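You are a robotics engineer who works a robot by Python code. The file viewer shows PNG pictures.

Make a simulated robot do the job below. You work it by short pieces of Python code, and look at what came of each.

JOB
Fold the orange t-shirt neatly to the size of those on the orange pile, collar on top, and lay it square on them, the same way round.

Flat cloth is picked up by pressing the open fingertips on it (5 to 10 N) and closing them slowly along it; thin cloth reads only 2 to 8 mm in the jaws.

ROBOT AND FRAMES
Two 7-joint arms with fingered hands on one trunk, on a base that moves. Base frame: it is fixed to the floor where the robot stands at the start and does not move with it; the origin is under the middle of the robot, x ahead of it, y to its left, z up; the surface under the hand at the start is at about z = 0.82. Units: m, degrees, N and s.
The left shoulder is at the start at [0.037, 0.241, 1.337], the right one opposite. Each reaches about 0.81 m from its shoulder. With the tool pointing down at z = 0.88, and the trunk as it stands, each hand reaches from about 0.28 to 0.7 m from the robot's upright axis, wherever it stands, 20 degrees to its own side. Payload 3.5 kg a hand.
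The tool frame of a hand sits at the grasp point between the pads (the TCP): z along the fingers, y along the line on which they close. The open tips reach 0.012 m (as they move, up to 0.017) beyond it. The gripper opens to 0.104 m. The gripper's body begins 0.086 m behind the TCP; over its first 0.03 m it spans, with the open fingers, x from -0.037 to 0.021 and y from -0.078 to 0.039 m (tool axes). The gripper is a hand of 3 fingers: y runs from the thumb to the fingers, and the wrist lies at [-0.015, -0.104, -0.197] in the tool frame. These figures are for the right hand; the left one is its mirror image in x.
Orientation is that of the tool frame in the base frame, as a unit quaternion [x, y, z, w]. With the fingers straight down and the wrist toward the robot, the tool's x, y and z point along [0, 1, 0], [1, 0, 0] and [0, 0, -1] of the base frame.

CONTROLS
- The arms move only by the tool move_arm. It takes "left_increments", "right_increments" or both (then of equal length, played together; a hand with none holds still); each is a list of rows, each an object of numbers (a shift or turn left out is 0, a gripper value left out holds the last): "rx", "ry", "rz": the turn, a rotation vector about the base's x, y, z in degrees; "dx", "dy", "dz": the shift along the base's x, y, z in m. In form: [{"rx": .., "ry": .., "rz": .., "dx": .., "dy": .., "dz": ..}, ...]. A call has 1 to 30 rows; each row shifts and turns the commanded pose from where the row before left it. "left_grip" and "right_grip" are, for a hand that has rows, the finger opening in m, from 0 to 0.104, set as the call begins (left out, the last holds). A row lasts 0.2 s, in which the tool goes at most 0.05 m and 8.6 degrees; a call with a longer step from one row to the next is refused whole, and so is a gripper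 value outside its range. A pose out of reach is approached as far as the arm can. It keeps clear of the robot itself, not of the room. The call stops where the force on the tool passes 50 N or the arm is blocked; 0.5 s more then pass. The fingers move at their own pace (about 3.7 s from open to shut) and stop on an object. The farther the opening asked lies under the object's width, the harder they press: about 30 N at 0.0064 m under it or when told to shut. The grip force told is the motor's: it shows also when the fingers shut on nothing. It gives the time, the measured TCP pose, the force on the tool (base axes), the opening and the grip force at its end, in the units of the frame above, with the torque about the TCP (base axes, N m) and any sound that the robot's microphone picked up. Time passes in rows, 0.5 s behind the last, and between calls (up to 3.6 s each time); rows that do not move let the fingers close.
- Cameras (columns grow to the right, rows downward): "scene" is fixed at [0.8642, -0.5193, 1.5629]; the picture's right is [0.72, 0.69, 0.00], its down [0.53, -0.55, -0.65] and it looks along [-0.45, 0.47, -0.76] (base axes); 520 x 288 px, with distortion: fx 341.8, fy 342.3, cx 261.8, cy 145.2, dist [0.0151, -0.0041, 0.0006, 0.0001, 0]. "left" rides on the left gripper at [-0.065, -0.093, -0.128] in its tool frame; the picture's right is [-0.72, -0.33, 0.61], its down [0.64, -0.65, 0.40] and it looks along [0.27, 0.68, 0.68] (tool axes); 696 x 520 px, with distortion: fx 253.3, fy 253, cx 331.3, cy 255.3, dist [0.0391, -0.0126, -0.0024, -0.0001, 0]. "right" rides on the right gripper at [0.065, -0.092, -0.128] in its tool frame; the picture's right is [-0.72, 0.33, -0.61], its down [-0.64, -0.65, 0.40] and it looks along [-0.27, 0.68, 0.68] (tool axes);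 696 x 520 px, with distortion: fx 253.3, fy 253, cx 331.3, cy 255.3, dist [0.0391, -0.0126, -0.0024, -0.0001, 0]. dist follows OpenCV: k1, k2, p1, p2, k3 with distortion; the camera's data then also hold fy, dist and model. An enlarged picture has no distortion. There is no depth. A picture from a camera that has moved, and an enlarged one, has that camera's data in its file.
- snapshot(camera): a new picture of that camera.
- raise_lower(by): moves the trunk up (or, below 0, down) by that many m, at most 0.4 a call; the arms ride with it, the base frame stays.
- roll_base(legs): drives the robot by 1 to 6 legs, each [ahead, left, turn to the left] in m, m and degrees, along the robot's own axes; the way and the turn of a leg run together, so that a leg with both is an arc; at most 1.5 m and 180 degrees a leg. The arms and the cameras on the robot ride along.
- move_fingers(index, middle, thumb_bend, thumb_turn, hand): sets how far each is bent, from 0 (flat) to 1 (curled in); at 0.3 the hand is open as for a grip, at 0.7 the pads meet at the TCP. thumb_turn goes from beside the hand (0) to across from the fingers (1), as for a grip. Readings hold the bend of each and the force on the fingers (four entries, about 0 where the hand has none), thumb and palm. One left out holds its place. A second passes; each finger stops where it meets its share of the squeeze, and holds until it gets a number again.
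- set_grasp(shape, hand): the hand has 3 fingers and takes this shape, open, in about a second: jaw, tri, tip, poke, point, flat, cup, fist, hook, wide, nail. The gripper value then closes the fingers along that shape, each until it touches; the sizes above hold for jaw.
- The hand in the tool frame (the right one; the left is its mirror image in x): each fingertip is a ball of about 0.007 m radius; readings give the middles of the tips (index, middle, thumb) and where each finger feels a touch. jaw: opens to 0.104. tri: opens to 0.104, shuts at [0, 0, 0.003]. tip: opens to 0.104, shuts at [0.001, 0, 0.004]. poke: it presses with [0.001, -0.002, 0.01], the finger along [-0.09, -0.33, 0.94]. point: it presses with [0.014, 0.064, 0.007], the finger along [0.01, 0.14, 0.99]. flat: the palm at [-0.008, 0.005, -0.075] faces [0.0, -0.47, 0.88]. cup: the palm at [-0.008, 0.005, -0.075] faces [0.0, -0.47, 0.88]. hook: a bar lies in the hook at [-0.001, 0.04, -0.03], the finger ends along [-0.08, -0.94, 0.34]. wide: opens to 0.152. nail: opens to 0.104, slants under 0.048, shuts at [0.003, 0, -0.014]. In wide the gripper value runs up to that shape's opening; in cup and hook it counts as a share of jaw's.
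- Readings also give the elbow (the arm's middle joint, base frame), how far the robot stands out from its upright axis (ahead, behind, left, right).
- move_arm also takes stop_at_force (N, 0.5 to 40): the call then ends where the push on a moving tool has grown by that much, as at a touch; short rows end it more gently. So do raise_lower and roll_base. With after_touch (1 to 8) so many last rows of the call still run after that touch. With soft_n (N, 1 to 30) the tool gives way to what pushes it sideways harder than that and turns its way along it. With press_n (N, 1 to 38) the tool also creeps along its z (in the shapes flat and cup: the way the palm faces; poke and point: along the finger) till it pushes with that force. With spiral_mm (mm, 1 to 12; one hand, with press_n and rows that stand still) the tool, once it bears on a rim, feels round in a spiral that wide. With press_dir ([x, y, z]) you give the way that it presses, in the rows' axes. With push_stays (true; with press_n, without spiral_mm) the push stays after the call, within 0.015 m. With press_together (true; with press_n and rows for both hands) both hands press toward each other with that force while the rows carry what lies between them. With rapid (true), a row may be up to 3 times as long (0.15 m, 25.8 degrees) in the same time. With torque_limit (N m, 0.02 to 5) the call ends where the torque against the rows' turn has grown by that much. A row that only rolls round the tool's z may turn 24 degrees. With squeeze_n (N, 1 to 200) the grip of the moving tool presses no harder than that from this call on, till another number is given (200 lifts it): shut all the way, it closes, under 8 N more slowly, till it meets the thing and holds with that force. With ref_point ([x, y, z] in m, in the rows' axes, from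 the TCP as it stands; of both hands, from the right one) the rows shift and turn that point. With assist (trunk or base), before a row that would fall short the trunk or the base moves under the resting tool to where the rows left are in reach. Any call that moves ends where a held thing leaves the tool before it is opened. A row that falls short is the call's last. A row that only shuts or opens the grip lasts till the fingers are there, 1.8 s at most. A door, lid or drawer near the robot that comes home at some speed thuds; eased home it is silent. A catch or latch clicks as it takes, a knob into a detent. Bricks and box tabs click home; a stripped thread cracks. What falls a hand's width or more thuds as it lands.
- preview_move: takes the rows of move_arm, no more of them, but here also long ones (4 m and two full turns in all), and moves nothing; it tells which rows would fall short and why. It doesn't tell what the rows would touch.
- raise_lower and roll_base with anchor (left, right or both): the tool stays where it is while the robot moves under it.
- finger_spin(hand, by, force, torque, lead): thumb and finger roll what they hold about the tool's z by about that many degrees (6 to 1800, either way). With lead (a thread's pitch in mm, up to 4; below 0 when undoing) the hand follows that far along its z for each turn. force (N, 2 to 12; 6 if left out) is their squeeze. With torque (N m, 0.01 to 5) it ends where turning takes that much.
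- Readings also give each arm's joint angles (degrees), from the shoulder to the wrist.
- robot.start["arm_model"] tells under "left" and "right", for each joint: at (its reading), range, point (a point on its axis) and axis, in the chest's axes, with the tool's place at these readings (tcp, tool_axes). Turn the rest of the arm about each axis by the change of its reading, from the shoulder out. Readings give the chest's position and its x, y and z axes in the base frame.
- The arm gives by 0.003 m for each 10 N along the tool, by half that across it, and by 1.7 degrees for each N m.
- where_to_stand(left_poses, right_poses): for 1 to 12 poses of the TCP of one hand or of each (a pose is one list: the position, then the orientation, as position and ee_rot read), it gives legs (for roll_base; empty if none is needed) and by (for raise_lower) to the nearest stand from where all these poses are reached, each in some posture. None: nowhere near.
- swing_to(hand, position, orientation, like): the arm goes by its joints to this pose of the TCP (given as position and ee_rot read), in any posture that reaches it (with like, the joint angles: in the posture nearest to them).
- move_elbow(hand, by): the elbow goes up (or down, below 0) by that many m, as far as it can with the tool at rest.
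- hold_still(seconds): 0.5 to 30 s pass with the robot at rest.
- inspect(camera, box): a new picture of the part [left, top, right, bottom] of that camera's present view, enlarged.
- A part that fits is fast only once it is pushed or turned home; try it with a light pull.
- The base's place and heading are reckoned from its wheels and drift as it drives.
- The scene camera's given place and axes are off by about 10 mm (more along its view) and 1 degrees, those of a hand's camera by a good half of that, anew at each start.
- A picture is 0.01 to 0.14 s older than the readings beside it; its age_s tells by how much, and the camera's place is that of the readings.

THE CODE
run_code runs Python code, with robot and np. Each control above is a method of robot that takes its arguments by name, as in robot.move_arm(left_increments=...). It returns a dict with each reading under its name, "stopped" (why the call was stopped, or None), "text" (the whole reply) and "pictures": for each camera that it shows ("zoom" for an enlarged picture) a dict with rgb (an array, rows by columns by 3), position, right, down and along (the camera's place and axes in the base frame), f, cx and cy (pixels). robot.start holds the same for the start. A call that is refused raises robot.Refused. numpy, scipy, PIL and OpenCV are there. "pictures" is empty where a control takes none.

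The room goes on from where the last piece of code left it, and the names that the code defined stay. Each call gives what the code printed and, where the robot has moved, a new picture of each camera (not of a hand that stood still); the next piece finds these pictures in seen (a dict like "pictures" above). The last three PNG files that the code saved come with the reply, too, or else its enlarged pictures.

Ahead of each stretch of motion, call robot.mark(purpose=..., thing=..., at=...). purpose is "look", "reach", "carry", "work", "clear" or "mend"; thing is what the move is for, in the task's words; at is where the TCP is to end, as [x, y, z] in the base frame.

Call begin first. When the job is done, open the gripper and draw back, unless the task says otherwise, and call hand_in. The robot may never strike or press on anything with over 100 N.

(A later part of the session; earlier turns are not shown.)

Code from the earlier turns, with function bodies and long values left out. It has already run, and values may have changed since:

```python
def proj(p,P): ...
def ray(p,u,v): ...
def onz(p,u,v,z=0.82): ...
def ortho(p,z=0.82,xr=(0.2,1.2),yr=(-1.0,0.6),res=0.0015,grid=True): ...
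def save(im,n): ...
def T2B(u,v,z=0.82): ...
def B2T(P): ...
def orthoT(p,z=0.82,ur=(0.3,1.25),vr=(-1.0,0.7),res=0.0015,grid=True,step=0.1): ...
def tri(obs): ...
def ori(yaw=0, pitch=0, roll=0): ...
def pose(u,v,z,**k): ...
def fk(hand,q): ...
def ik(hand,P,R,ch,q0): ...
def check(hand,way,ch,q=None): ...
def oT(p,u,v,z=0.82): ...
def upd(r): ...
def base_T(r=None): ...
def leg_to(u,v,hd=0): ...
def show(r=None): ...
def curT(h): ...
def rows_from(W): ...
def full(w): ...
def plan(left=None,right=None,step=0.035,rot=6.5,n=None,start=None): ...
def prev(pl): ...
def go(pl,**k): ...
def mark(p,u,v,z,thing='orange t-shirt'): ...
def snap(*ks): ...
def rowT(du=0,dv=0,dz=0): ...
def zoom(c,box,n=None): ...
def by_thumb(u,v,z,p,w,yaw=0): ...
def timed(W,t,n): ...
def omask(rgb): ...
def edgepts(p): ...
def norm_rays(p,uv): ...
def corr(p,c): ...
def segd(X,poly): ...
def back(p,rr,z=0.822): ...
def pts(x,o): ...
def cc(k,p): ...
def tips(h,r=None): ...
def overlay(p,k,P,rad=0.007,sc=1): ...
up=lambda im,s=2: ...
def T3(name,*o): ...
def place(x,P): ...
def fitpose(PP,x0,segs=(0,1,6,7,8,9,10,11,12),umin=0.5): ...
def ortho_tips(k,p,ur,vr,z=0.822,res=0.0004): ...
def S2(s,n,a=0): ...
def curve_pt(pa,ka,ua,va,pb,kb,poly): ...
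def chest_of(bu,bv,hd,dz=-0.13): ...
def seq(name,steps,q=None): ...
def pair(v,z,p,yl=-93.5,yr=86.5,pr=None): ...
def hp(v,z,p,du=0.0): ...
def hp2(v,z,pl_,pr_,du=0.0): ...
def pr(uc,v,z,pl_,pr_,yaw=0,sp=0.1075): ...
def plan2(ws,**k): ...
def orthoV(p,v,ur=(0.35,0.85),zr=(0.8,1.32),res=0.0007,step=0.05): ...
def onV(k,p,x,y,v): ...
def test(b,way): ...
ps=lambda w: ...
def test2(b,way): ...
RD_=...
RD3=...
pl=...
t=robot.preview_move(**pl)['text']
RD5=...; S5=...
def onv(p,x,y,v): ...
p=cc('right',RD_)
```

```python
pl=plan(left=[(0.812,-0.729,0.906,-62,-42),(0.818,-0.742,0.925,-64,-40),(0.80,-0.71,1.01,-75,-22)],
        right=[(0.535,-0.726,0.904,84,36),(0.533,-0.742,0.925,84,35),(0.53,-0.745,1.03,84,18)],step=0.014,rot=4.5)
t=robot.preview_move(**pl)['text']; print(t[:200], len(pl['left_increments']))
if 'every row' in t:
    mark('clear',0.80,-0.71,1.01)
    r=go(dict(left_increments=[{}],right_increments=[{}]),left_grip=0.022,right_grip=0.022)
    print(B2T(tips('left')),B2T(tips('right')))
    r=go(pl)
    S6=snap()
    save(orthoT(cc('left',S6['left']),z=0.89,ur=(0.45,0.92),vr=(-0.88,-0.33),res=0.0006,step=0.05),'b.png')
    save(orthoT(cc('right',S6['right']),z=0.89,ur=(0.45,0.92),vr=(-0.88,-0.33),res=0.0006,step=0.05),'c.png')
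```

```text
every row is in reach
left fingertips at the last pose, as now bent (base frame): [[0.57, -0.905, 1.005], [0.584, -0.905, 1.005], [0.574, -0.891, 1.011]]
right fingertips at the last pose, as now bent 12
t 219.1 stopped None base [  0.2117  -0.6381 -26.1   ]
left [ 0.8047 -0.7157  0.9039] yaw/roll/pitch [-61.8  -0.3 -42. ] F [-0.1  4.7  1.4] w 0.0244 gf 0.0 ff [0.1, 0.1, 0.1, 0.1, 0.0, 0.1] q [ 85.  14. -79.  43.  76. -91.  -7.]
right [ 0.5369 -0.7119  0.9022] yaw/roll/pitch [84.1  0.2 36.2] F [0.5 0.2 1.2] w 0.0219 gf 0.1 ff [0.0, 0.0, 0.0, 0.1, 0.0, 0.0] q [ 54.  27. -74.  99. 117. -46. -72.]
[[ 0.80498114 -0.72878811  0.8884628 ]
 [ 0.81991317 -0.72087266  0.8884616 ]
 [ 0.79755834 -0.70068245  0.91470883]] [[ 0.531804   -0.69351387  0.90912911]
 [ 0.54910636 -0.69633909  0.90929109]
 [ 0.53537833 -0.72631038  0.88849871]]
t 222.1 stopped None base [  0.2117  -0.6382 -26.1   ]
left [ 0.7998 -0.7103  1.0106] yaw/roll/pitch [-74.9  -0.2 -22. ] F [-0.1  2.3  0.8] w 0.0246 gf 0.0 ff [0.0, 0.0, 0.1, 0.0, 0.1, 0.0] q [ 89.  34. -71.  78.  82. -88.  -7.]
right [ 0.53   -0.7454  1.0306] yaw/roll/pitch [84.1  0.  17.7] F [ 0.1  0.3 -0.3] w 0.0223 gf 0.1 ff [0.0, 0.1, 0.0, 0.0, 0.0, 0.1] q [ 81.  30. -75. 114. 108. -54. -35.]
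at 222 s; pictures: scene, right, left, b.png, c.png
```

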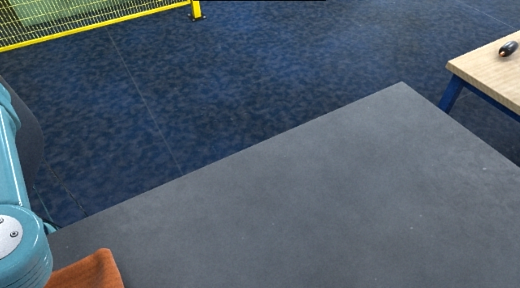

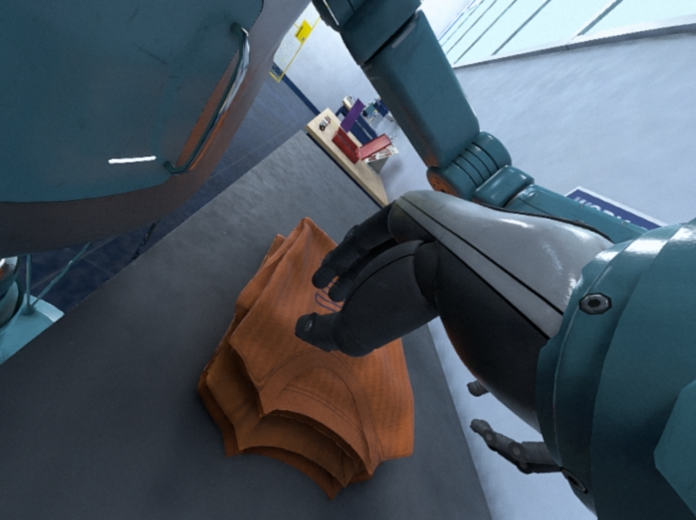

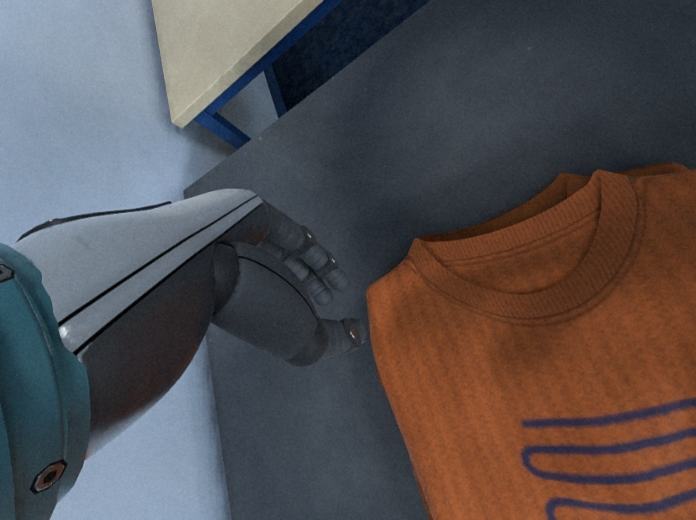

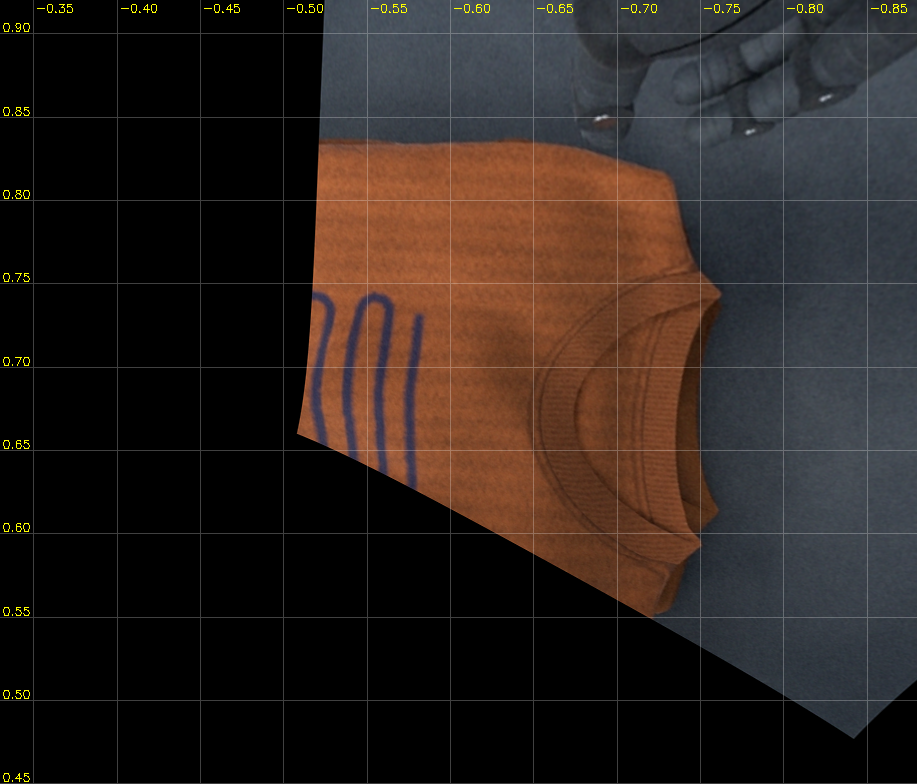

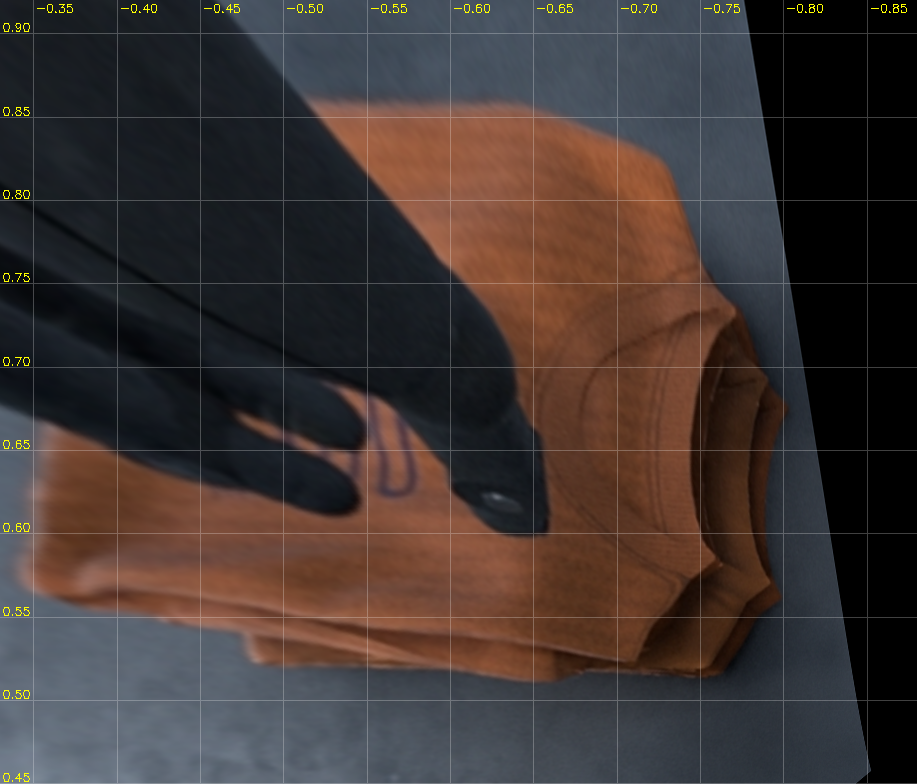

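```python
pl=plan(left=[(0.72,-0.53,1.03,-85,8),(0.63,-0.385,0.99,-90,36),(0.615,-0.365,0.935,-90,47)],step=0.035,rot=6.5)
t=robot.preview_move(**pl)['text']; print(t[:400], len(pl['left_increments']))
if 'every row' in t:
    mark('mend',0.615,-0.365,0.935,thing='orange pile')
    r=go(pl,left_grip=0.07)
    print(B2T(tips('left')))
    S7=snap()
    LG=zoom('left',[250,180,650,480],'b.png')
    RG=zoom('right',[180,200,440,510],'c.png')
```

```text
every row is in reach
left fingertips at the last pose, as now bent (base frame): [[0.481, -0.534, 0.946], [0.497, -0.538, 0.946], [0.494, -0.51, 0.919]] 14
t 225.5 stopped None base [  0.2117  -0.6381 -26.1   ]
left [ 0.6145 -0.3649  0.9344] yaw/roll/pitch [-90.    0.1  47.3] F [-1.3 -2.6 -2.7] w 0.0667 gf 0.0 ff [0.0, 0.0, 0.0, 0.0, 0.1, 0.0] q [ 119.  121. -139.   91.  164.  -84. -119.]
right [ 0.5299 -0.7451  1.0304] yaw/roll/pitch [84.1  0.1 17.8] F [ 0.1  0.4 -0.4] w 0.0223 gf 0.1 ff [0.1, 0.0, 0.1, 0.1, 0.0, 0.1] q [ 82.  30. -77. 114. 109. -53. -36.]
[[ 0.60811006 -0.39628931  0.96280466]
 [ 0.6254105  -0.39644749  0.96255984]
 [ 0.61394461 -0.33752303  0.90097826]]
at 225 s; pictures: scene, left, b.png, c.png
```

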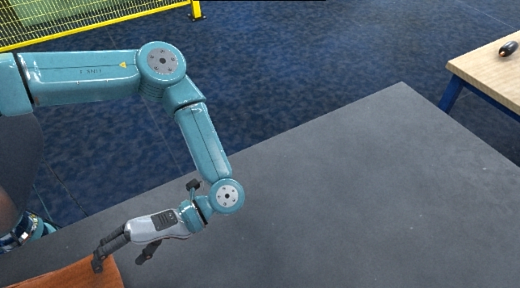

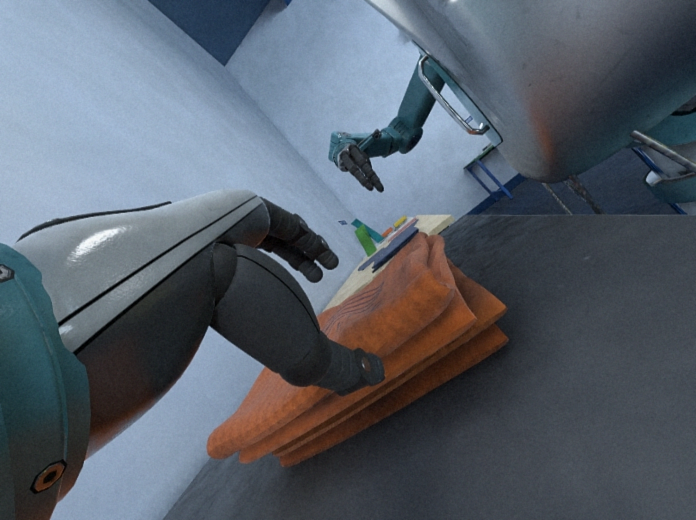

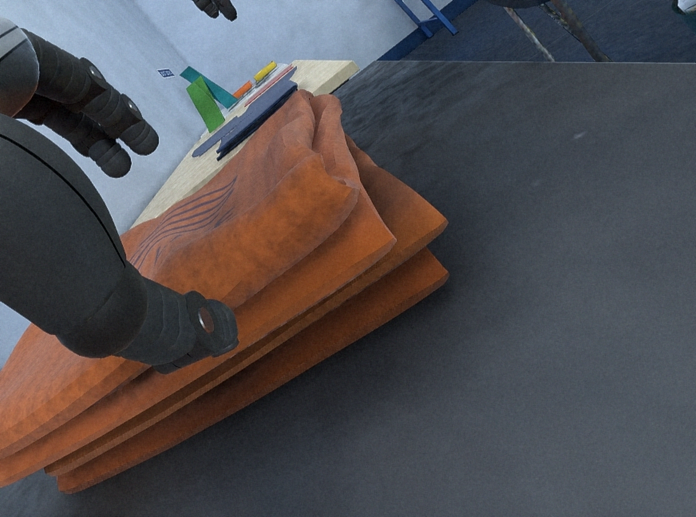

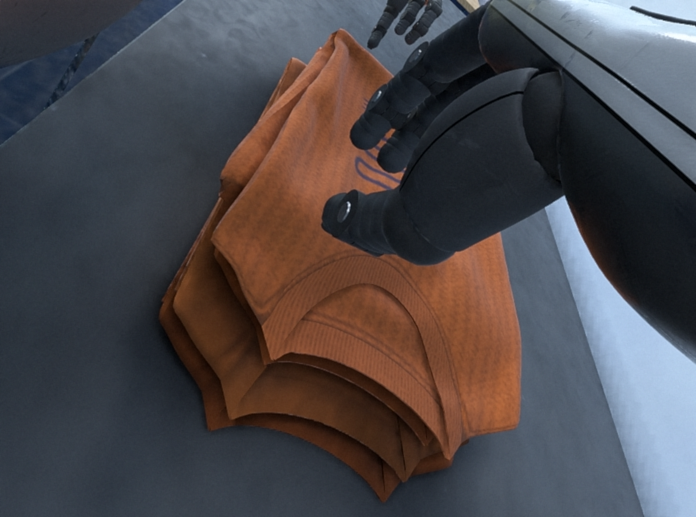

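```python
p=cc('left',LG); pf=cc('left',S7['left']); print(B2T(np.array(p['position'])))
for n,q,x,y,zs_ in (('s3 near',p,397,241,(0.864,0.868,0.872)),('s3 far',pf,239,461,(0.864,0.868,0.872)),('s2 near',p,448,224,(0.845,0.849,0.853)),('s2 far',p,46,473,(0.845,0.849)),('s1 near',p,449,277,(0.826,0.83,0.834)),('s1 far',p,62,491,(0.826,0.83)),('pk near',p,356,195,(0.885,0.89)),('pk far',pf,208,452,(0.885,0.89))):
    print(n,[np.round(B2T(onz(q,x,y,z)),4).tolist() for z in zs_])
T3('s2 near',('left',LG,448,224),('right',RG,294,58))
T3('pk near',('left',LG,316,153),('right',RG,340,30))
save(np.vstack([orthoV(pf,-0.39,ur=(0.50,0.87),zr=(0.815,0.935),res=0.0004,step=0.02),orthoV(pf,-0.415,ur=(0.50,0.87),zr=(0.815,0.935),res=0.0004,step=0.02)]),'a.png')
pr_=cc('right',RG)
for n,x,y,z in (('s3 tipN',268,364,0.859),('s3 tipF',425,446,0.859),('s2 tipN',233,419,0.840),('s2 tipF',405,481,0.84),('s1 tipN',209,430,0.822),('s1 tipF',384,502,0.822),('pk tipN',273,359,0.882),('pk tipF',449,458,0.882)):
    print(n,np.round(B2T(onz(pr_,x,y,z)),4))
```

```text
[ 0.55184666 -0.20554825  0.95550363]
s3 near [[0.5538, -0.395, 0.864], [0.5537, -0.3867, 0.868], [0.5536, -0.3784, 0.872]]
s3 far [[0.839, -0.4201, 0.864], [0.8265, -0.4108, 0.868], [0.8139, -0.4014, 0.872]]
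s2 near [[0.5326, -0.422, 0.845], [0.5333, -0.4141, 0.849], [0.534, -0.4063, 0.853]]
s2 far [[0.8086, -0.4296, 0.845], [0.7993, -0.4215, 0.849]]
s1 near [[0.5473, -0.4199, 0.826], [0.5475, -0.4132, 0.83], [0.5476, -0.4066, 0.834]]
s1 far [[0.8163, -0.4373, 0.826], [0.8081, -0.4301, 0.83]]
pk near [[0.5542, -0.4047, 0.885], [0.554, -0.3906, 0.89]]
pk far [[0.8965, -0.4408, 0.885], [0.872, -0.4241, 0.89]]
s2 near [ 0.5352 -0.4153  0.8487] [[np.float64(-4.7), np.float64(2.2)], [np.float64(-1.3), np.float64(-1.0)]]
pk near [ 0.5561 -0.4     0.9109] [[np.float64(-2.4), np.float64(0.8)], [np.float64(-0.8), np.float64(-0.4)]]
s3 tipN [ 0.6005 -0.7477  0.859 ]
s3 tipF [ 0.7444 -0.7556  0.859 ]
s2 tipN [ 0.5965 -0.7743  0.84  ]
s2 tipF [ 0.7425 -0.7731  0.84  ]
s1 tipN [ 0.5917 -0.7774  0.822 ]
s1 tipF [ 0.7391 -0.7828  0.822 ]
pk tipN [ 0.5907 -0.7549  0.882 ]
pk tipF [ 0.7441 -0.7667  0.882 ]
at 225 s; pictures: a.png
```

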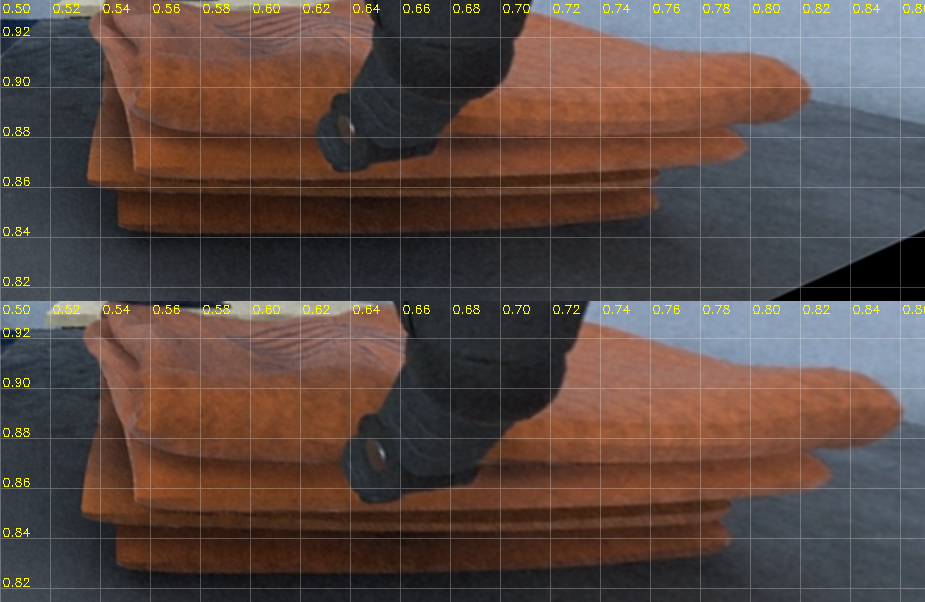

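```python
pl=plan(left=[(0.68,-0.380,0.908,-90,47),(0.692,-0.402,0.901,-90,47),(0.688,-0.411,0.9005,-90,47),(0.677,-0.429,0.9005,-90,47)],step=0.009)
t=robot.preview_move(**pl)['text']; print(t[:400], len(pl['left_increments']))
if 'every row' in t:
    mark('mend',0.677,-0.429,0.9005,thing='orange pile')
    r=go(pl)
    print(B2T(tips('left')))
    S8=snap()
    RG2=zoom('right',[180,200,440,510],'c.png')
    LG2=zoom('left',[250,180,696,514],'b.png')
```

```text
every row is in reach
left fingertips at the last pose, as now bent (base frame): [[0.519, -0.628, 0.929], [0.535, -0.633, 0.929], [0.541, -0.573, 0.868]] 16
t 229.0 stopped None base [  0.2117  -0.6381 -26.1   ]
left [ 0.6778 -0.4284  0.9012] yaw/roll/pitch [-90.1   0.3  46.5] F [-0.8 -0.  -0.6] w 0.0715 gf 0.1 ff [0.1, 0.0, 0.0, 0.0, 3.2, 0.0] q [ 165.  140. -146.   86.  128.  -92.  -92.]
right [ 0.53   -0.7449  1.0303] yaw/roll/pitch [84.1  0.1 17.8] F [ 0.2  0.4 -0.1] w 0.0223 gf 0.1 ff [0.0, 0.0, 0.0, 0.1, 0.0, 0.0] q [ 82.  30. -77. 114. 109. -53. -36.]
[[ 0.67131083 -0.46016762  0.92914046]
 [ 0.68861166 -0.46035619  0.92895122]
 [ 0.67966491 -0.40141394  0.86791305]]
at 229 s; pictures: scene, left, c.png, b.png
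```

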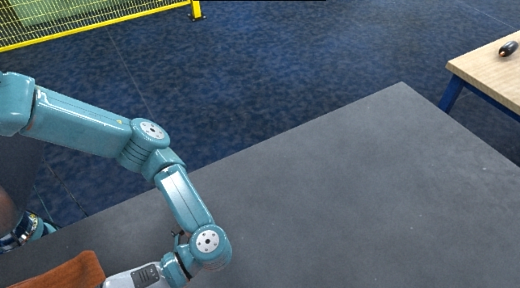

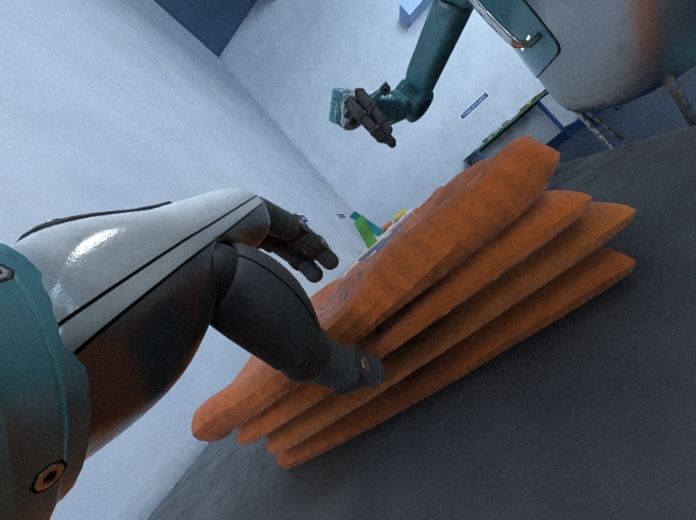

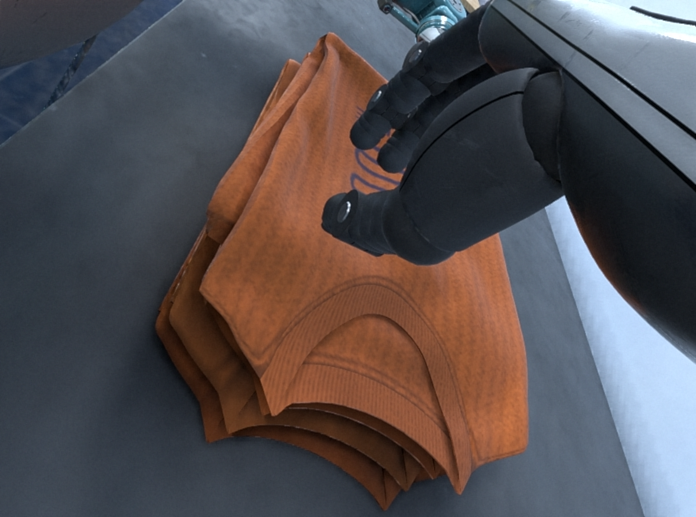

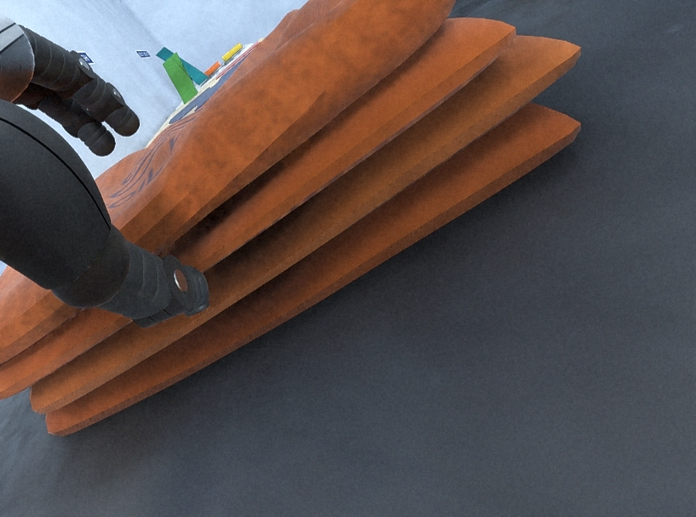

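```python
RH=zoom('right',[245,410,385,520],'a.png')
pr_=cc('right',RG2)
for n,x,y,z in (('s3 tipN',262,416,0.859),('s3 tipF',434,479,0.859),('s2 tipN',228,433,0.840),('s2 tipF',407,491,0.84),('s1 tipN',208,442,0.822),('s1 tipF',386,510,0.822),('pk tipN',273,415,0.882),('pk tipF',460,493,0.882),('pk shN',200,291,0.888),('pk shF',527,448,0.89),('hem',206,228,0.882),('far edge',527,370,0.897)):
    print(n,np.round(B2T(onz(pr_,x,y,z)),4))
pf=cc('left',S8['left'])
for n,x,y,z in (('s3 near',592,199,0.868),('s3 far',238,440,0.868),('s2 near',636,211,0.849),('s1 near',635,263,0.83)):
    print(n,np.round(B2T(onz(pf,x,y,z)),4))
save(orthoT(pr_,z=0.885,ur=(0.45,0.92),vr=(-0.85,-0.33),res=0.0006,step=0.05),'c.png')
```

```text
s3 tipN [ 0.605  -0.7744  0.859 ]
s3 tipF [ 0.7528 -0.7724  0.859 ]
s2 tipN [ 0.5959 -0.7812  0.84  ]
s2 tipF [ 0.7444 -0.7779  0.84  ]
s1 tipN [ 0.5934 -0.7827  0.822 ]
s1 tipF [ 0.7412 -0.7864  0.822 ]
pk tipN [ 0.5989 -0.7806  0.882 ]
pk tipF [ 0.7529 -0.783   0.882 ]
pk shN [ 0.5316 -0.7407  0.888 ]
pk shF [ 0.8311 -0.7416  0.89  ]
hem [ 0.5208 -0.7001  0.882 ]
far edge [ 0.8439 -0.6817  0.897 ]
s3 near [ 0.5418 -0.4187  0.868 ]
s3 far [ 0.8192 -0.4303  0.868 ]
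s2 near [ 0.5293 -0.425   0.849 ]
s1 near [ 0.5452 -0.4219  0.83  ]
at 229 s; pictures: a.png, c.png
```

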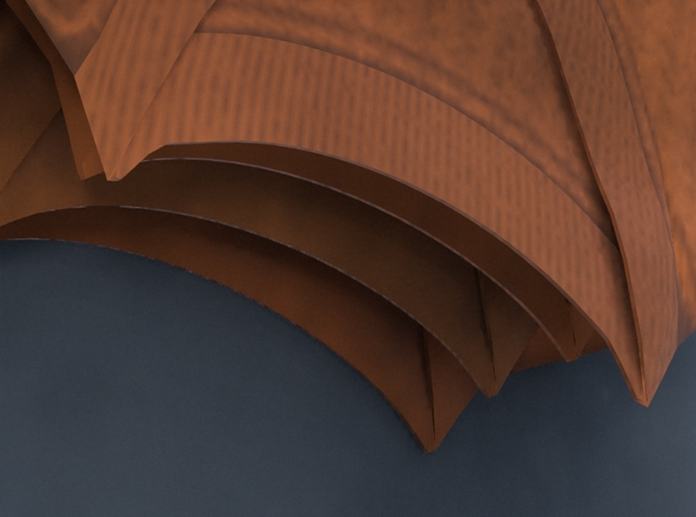

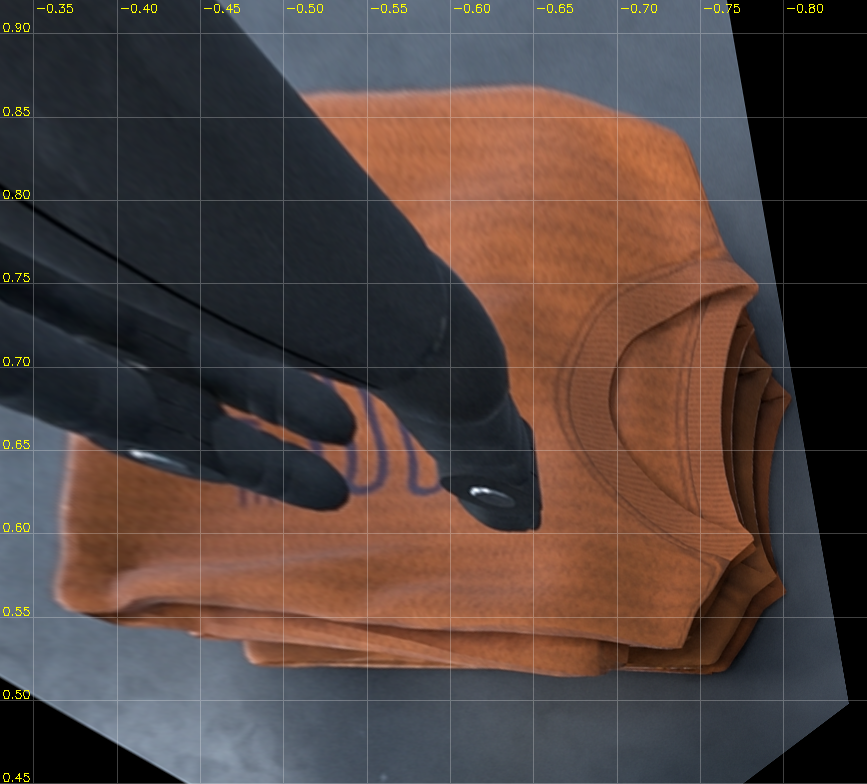

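```python
pl=plan(left=[(0.681,-0.398,0.903,-90,46),(0.70,-0.375,0.95,-90,40),(0.77,-0.42,1.11,-90,2)],step=0.022,rot=5)
t=robot.preview_move(**pl)['text']; print(t[:400], len(pl['left_increments']))
if 'every row' in t:
    mark('clear',0.77,-0.42,1.11)
    r=go(pl)
    S9=snap()
    LH=zoom('left',[320,90,696,400],'a.png')
    save(orthoT(cc('left',LH),z=0.895,ur=(0.45,0.92),vr=(-0.85,-0.33),res=0.0006,step=0.05),'b.png')
    print(B2T(np.array(cc('left',LH)['position'])))
```

```text
every row is in reach
left fingertips at the last pose, as now bent (base frame): [[0.607, -0.655, 1.107], [0.623, -0.66, 1.107], [0.637, -0.576, 1.105]] 14
t 232.3 stopped None base [  0.2117  -0.6381 -26.1   ]
left [ 0.7697 -0.4212  1.1093] yaw/roll/pitch [-89.8  -0.2   2.2] F [-0.5 -0.1 -0.4] w 0.0681 gf 0.0 ff [0.0, 0.0, 0.1, 0.0, 0.1, 0.0] q [ 144.   89. -120.   93.  125.  -86.  -55.]
right [ 0.5301 -0.7451  1.0302] yaw/roll/pitch [84.1  0.1 17.8] F [-0.1  0.4  0.4] w 0.0223 gf 0.1 ff [0.0, 0.1, 0.0, 0.0, 0.0, 0.0] q [ 82.  30. -77. 114. 109. -53. -36.]
[ 0.7073931  -0.32398467  1.23728481]
at 232 s; pictures: scene, left, a.png, b.png
```

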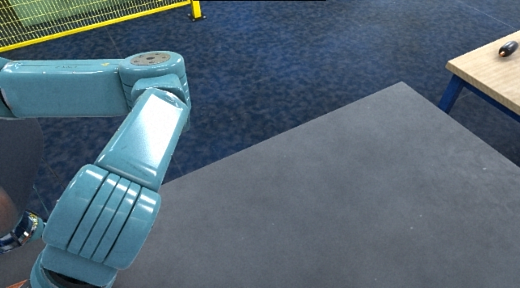

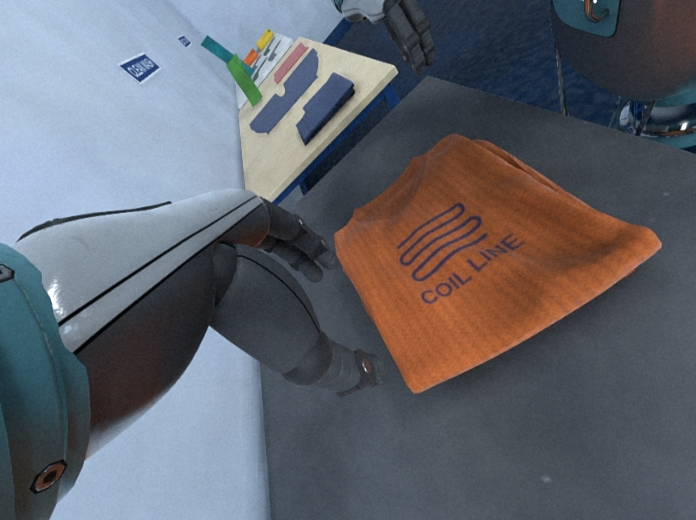

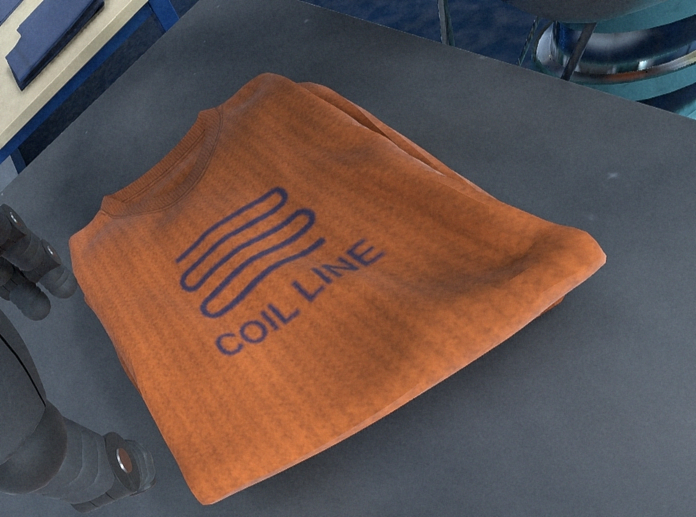

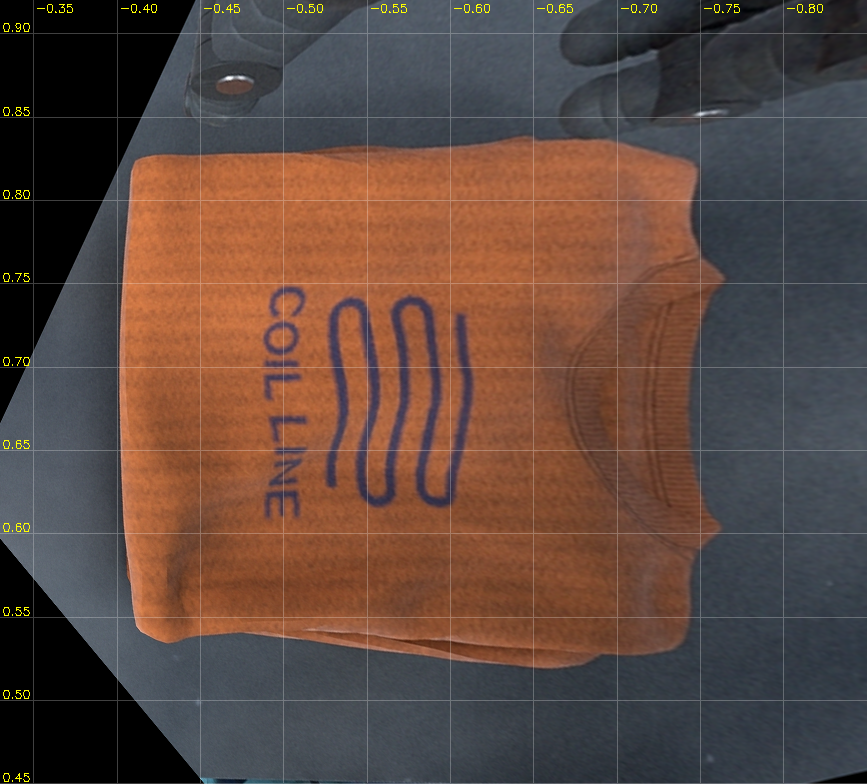

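```python
pl=plan(left=[(0.858,-0.585,0.99,-86,-2),(0.868,-0.618,0.885,-86,-4)],right=[(0.494,-0.665,0.96,95,6),(0.490,-0.64,0.881,99,0)],step=0.028,rot=5)
t=robot.preview_move(**pl)['text']; print(t[:600], len(pl['left_increments']))
if 'every row' in t:
    mark('mend',0.868,-0.618,0.885)
    r=go(pl,left_grip=0.066,right_grip=0.056)
    print(B2T(tips('left')),B2T(tips('right')))
    SA=snap()
    save(np.hstack([ortho_tips('left',SA['left'],(0.77,0.91),(-0.78,-0.52),z=0.887,res=0.0004),ortho_tips('right',SA['right'],(0.46,0.60),(-0.78,-0.52),z=0.885,res=0.0004)]),'c.png')
```

```text
every row is in reach
left fingertips at the last pose, as now bent (base frame): [[0.65, -0.872, 0.879], [0.667, -0.876, 0.879], [0.673, -0.791, 0.886]]
right fingertips at the last pose, as now bent (base frame): [[0.291, -0.731, 0.877], [0.308, -0.733, 0.877], [0.292, -0.769, 0.878]] 13
t 235.3 stopped None base [  0.2117  -0.6381 -26.1   ]
left [ 0.8684 -0.6176  0.8854] yaw/roll/pitch [-86.2   0.   -4. ] F [-0.2  0.2  0.6] w 0.0646 gf 0.1 ff [0.0, 0.0, 0.0, 0.0, 0.1, 0.1] q [  98.   47. -116.   66.  133.  -46.  -61.]
right [ 0.4894 -0.6401  0.8813] yaw/roll/pitch [99.   0.1  0.3] F [ 0.2  0.2 -0.1] w 0.0554 gf 0.0 ff [0.0, 0.1, 0.2, 0.1, 0.1, 0.0] q [ 79.   4. -98. 104.  88. -52. -30.]
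[[ 0.86483671 -0.65769225  0.87827762]
 [ 0.88180841 -0.65670694  0.87897788]
 [ 0.8654225  -0.5765654   0.8852934 ]] [[ 0.47789362 -0.6065638   0.87731927]
 [ 0.49474827 -0.60430073  0.87777675]
 [ 0.49531153 -0.67558824  0.87708814]]
at 235 s; pictures: scene, right, left, c.png
```

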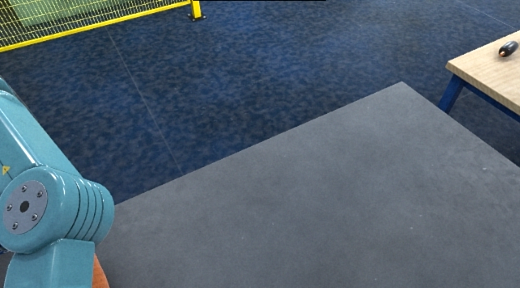

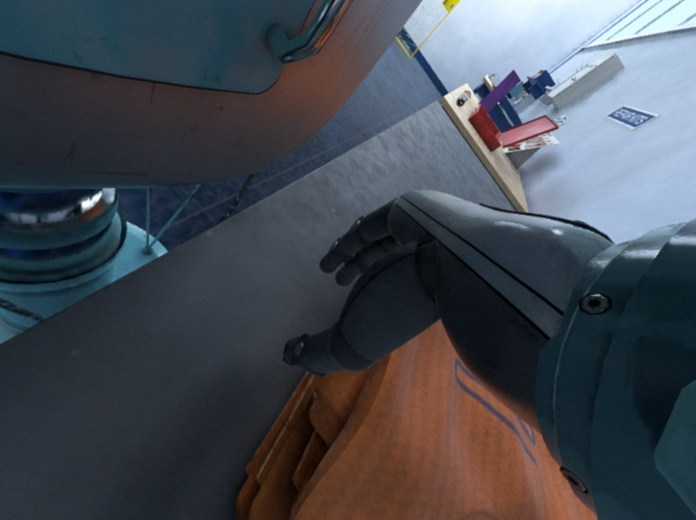

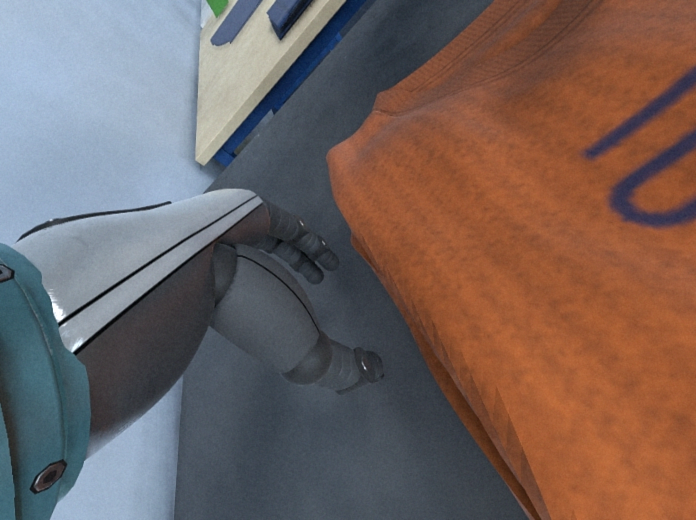

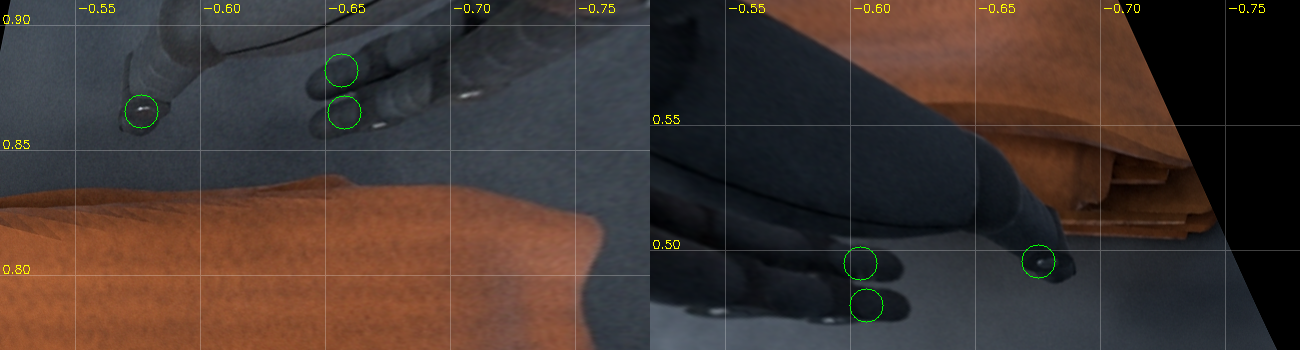

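```python
pl=plan(left=[(0.851,-0.618,0.885,-86,-4),(0.841,-0.618,0.889,-86,-4),(0.833,-0.618,0.894,-86,-4)],right=[(0.505,-0.64,0.882,99,0),(0.517,-0.64,0.887,99,0),(0.526,-0.64,0.892,99,0)],step=0.005)
t=robot.preview_move(**pl)['text']; print(t[:100], len(pl['left_increments']))
if 'every row' in t:
    mark('work',0.833,-0.618,0.894)
    r=go(pl)
    SB=snap()
    save(np.hstack([ortho_tips('left',SB['left'],(0.77,0.91),(-0.78,-0.52),z=0.887,res=0.0004),ortho_tips('right',SB['right'],(0.46,0.60),(-0.78,-0.52),z=0.885,res=0.0004)]),'c.png')
```

```text
every row is in reach
left fingertips at the last pose, as now bent (base frame): [[0.616, -0.861, 0 10
t 237.6 stopped None base [  0.2117  -0.6381 -26.1   ]
left [ 0.8331 -0.6176  0.8941] yaw/roll/pitch [-85.7   0.2  -4. ] F [-0.1  0.2  0.4] w 0.0646 gf 0.0 ff [0.0, 0.0, 0.0, 0.0, 0.0, 0.0] q [ 105.   52. -123.   81.  128.  -39.  -52.]
right [ 0.5266 -0.6395  0.8917] yaw/roll/pitch [99.  -0.  -0.3] F [-0.9  0.5 -0.4] w 0.0554 gf 0.1 ff [0.0, 0.1, 0.0, 0.0, 0.1, 0.0] q [ 80.   1. -95.  95.  93. -56. -36.]
at 238 s; pictures: scene, right, left, c.png
```

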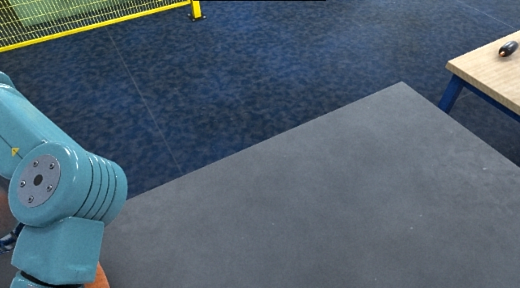

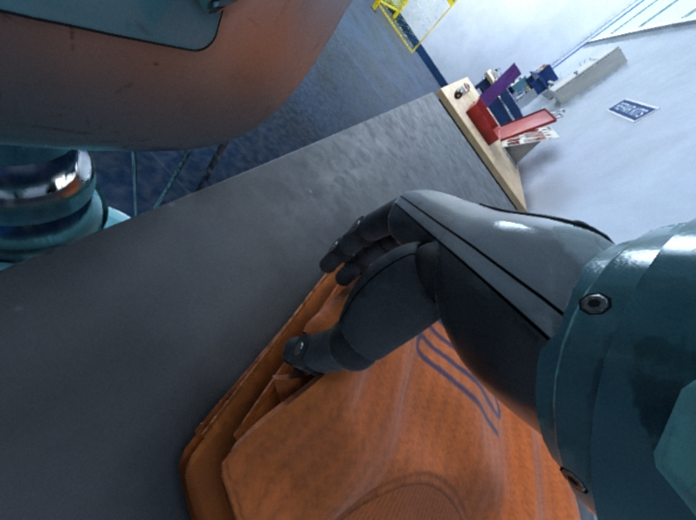

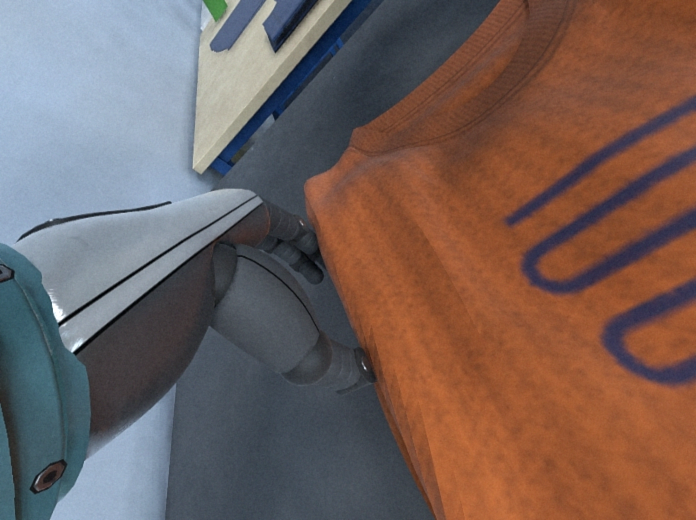

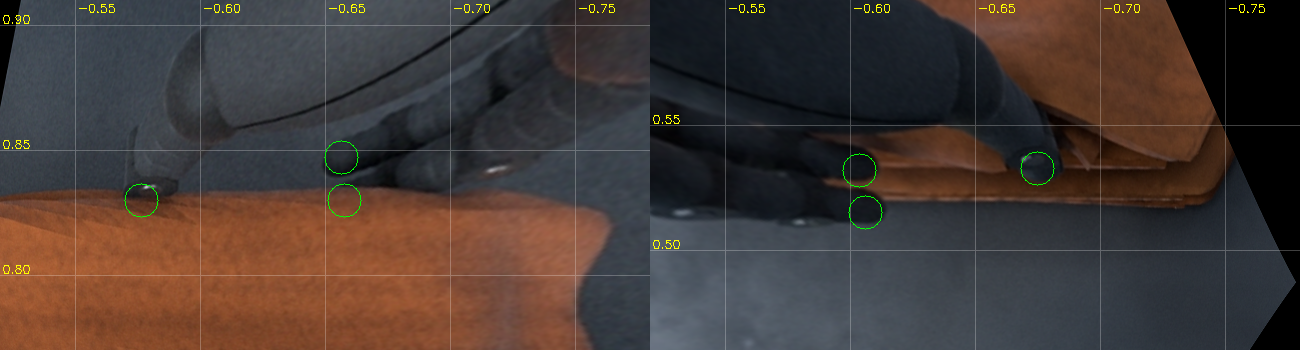

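```python
pl=plan(left=[(0.858,-0.618,0.894,-86,-4),(0.866,-0.60,0.96,-87,-3),(0.785,-0.45,1.12,-90,2)],right=[(0.501,-0.64,0.892,99,0),(0.492,-0.655,0.96,95,3),(0.52,-0.70,1.12,85,6)],step=0.022,rot=5)
t=robot.preview_move(**pl)['text']; print(t[:300], len(pl['left_increments']))
if 'every row' in t:
    mark('clear',0.785,-0.45,1.12)
    r=go(pl,left_grip=0.075,right_grip=0.075)
    SC=snap()
    LI=zoom('left',[320,90,696,420],'a.png')
    RI=zoom('right',[150,200,430,500])
    save(orthoT(cc('left',LI),z=0.895,ur=(0.45,0.92),vr=(-0.85,-0.33),res=0.0006,step=0.05),'b.png')
    save(orthoT(cc('right',RI),z=0.89,ur=(0.45,0.92),vr=(-0.85,-0.33),res=0.0006,step=0.05),'c.png')
    print(B2T(np.array(cc('left',LI)['position'])),B2T(np.array(cc('right',RI)['position'])))
```

```text
every row is in reach
left fingertips at the last pose, as now bent (base frame): [[0.613, -0.686, 1.117], [0.63, -0.691, 1.117], [0.642, -0.61, 1.115]]
right fingertips at the last pose, as now bent (base frame): [[0.314, -0.781, 1.12], [0.33, -0.787, 1.12], [0.294, -0.849, 1.113]] 16
t 241.4 stopped None base [  0.2117  -0.6382 -26.1   ]
left [ 0.785  -0.4502  1.1199] yaw/roll/pitch [-89.9   0.1   2.2] F [ 0.   0.  -0.6] w 0.0725 gf 0.1 ff [0.1, 0.0, 0.1, 0.0, 0.0, 0.1] q [ 136.   83. -113.   91.  127.  -82.  -54.]
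right [ 0.52   -0.6999  1.1198] yaw/roll/pitch [84.8  0.1  5.9] F [-0.4  0.5 -0.5] w 0.0757 gf 0.1 ff [0.0, 0.0, 0.1, 0.1, 0.0, 0.0] q [100.  16. -73. 111. 110. -64. -15.]
[ 0.72206364 -0.35307215  1.24779934] [ 0.44976922 -0.80641793  1.24595524]
at 241 s; pictures: scene, right, left, a.png, b.png, c.png
```

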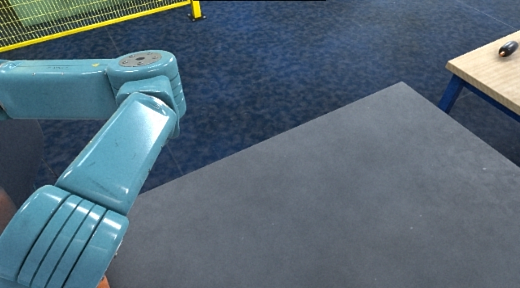

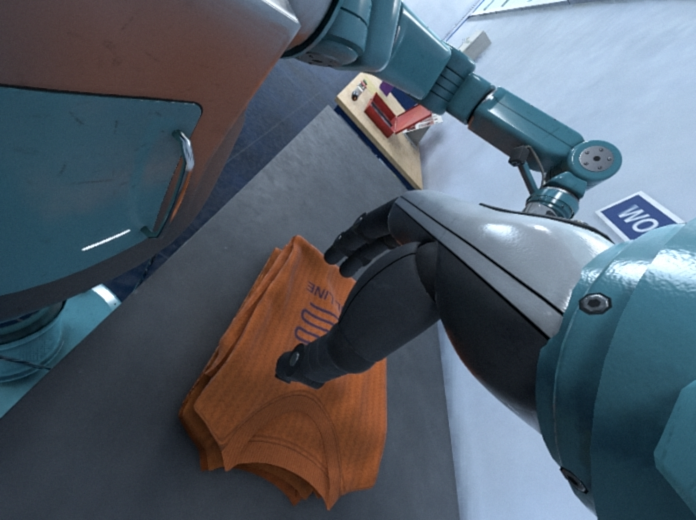

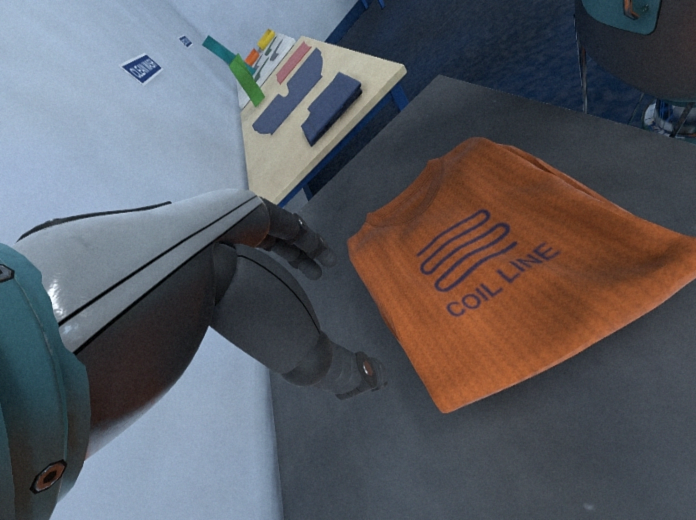

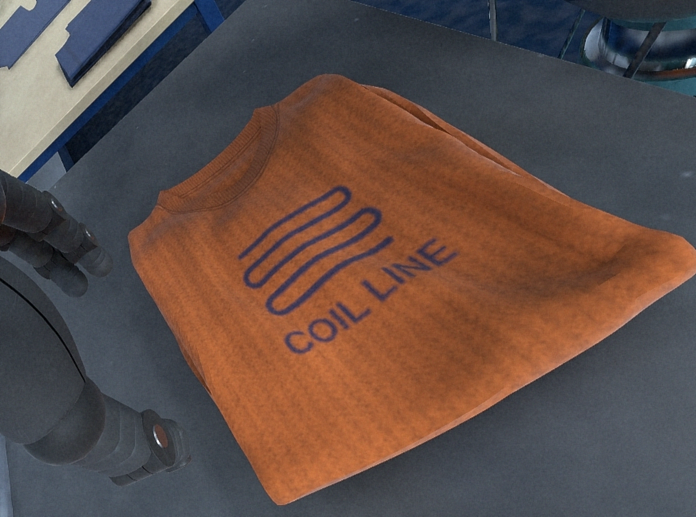

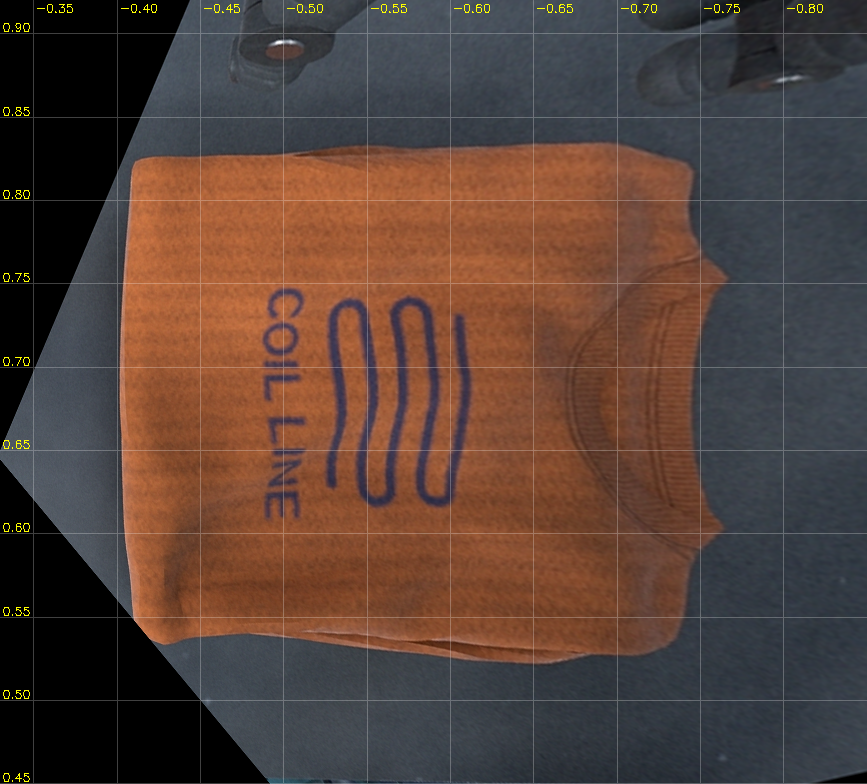

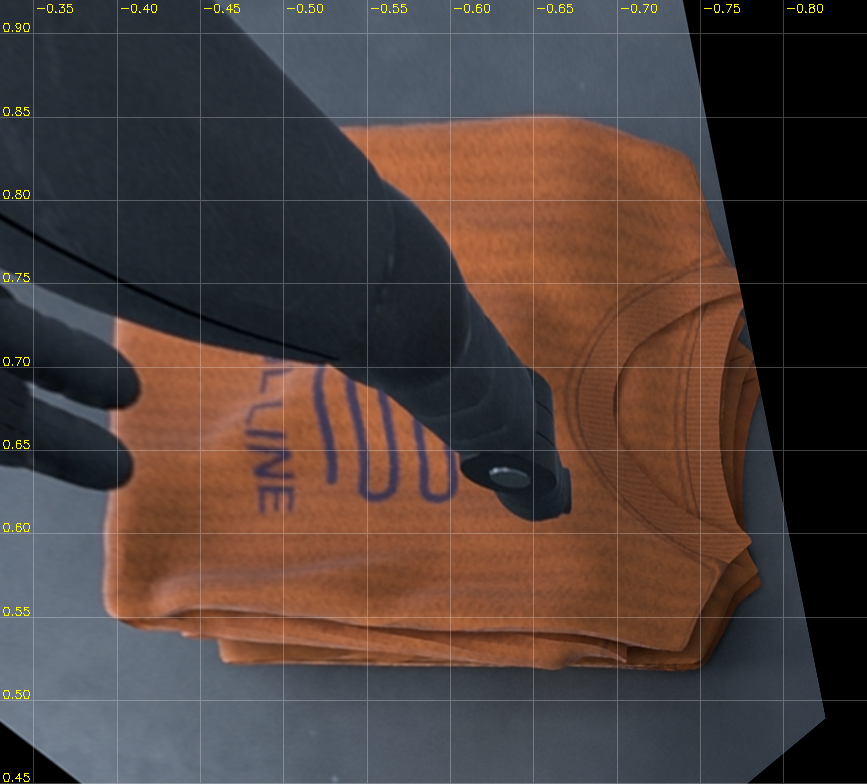

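Request:
hand_in()

```text
Handed in.
```

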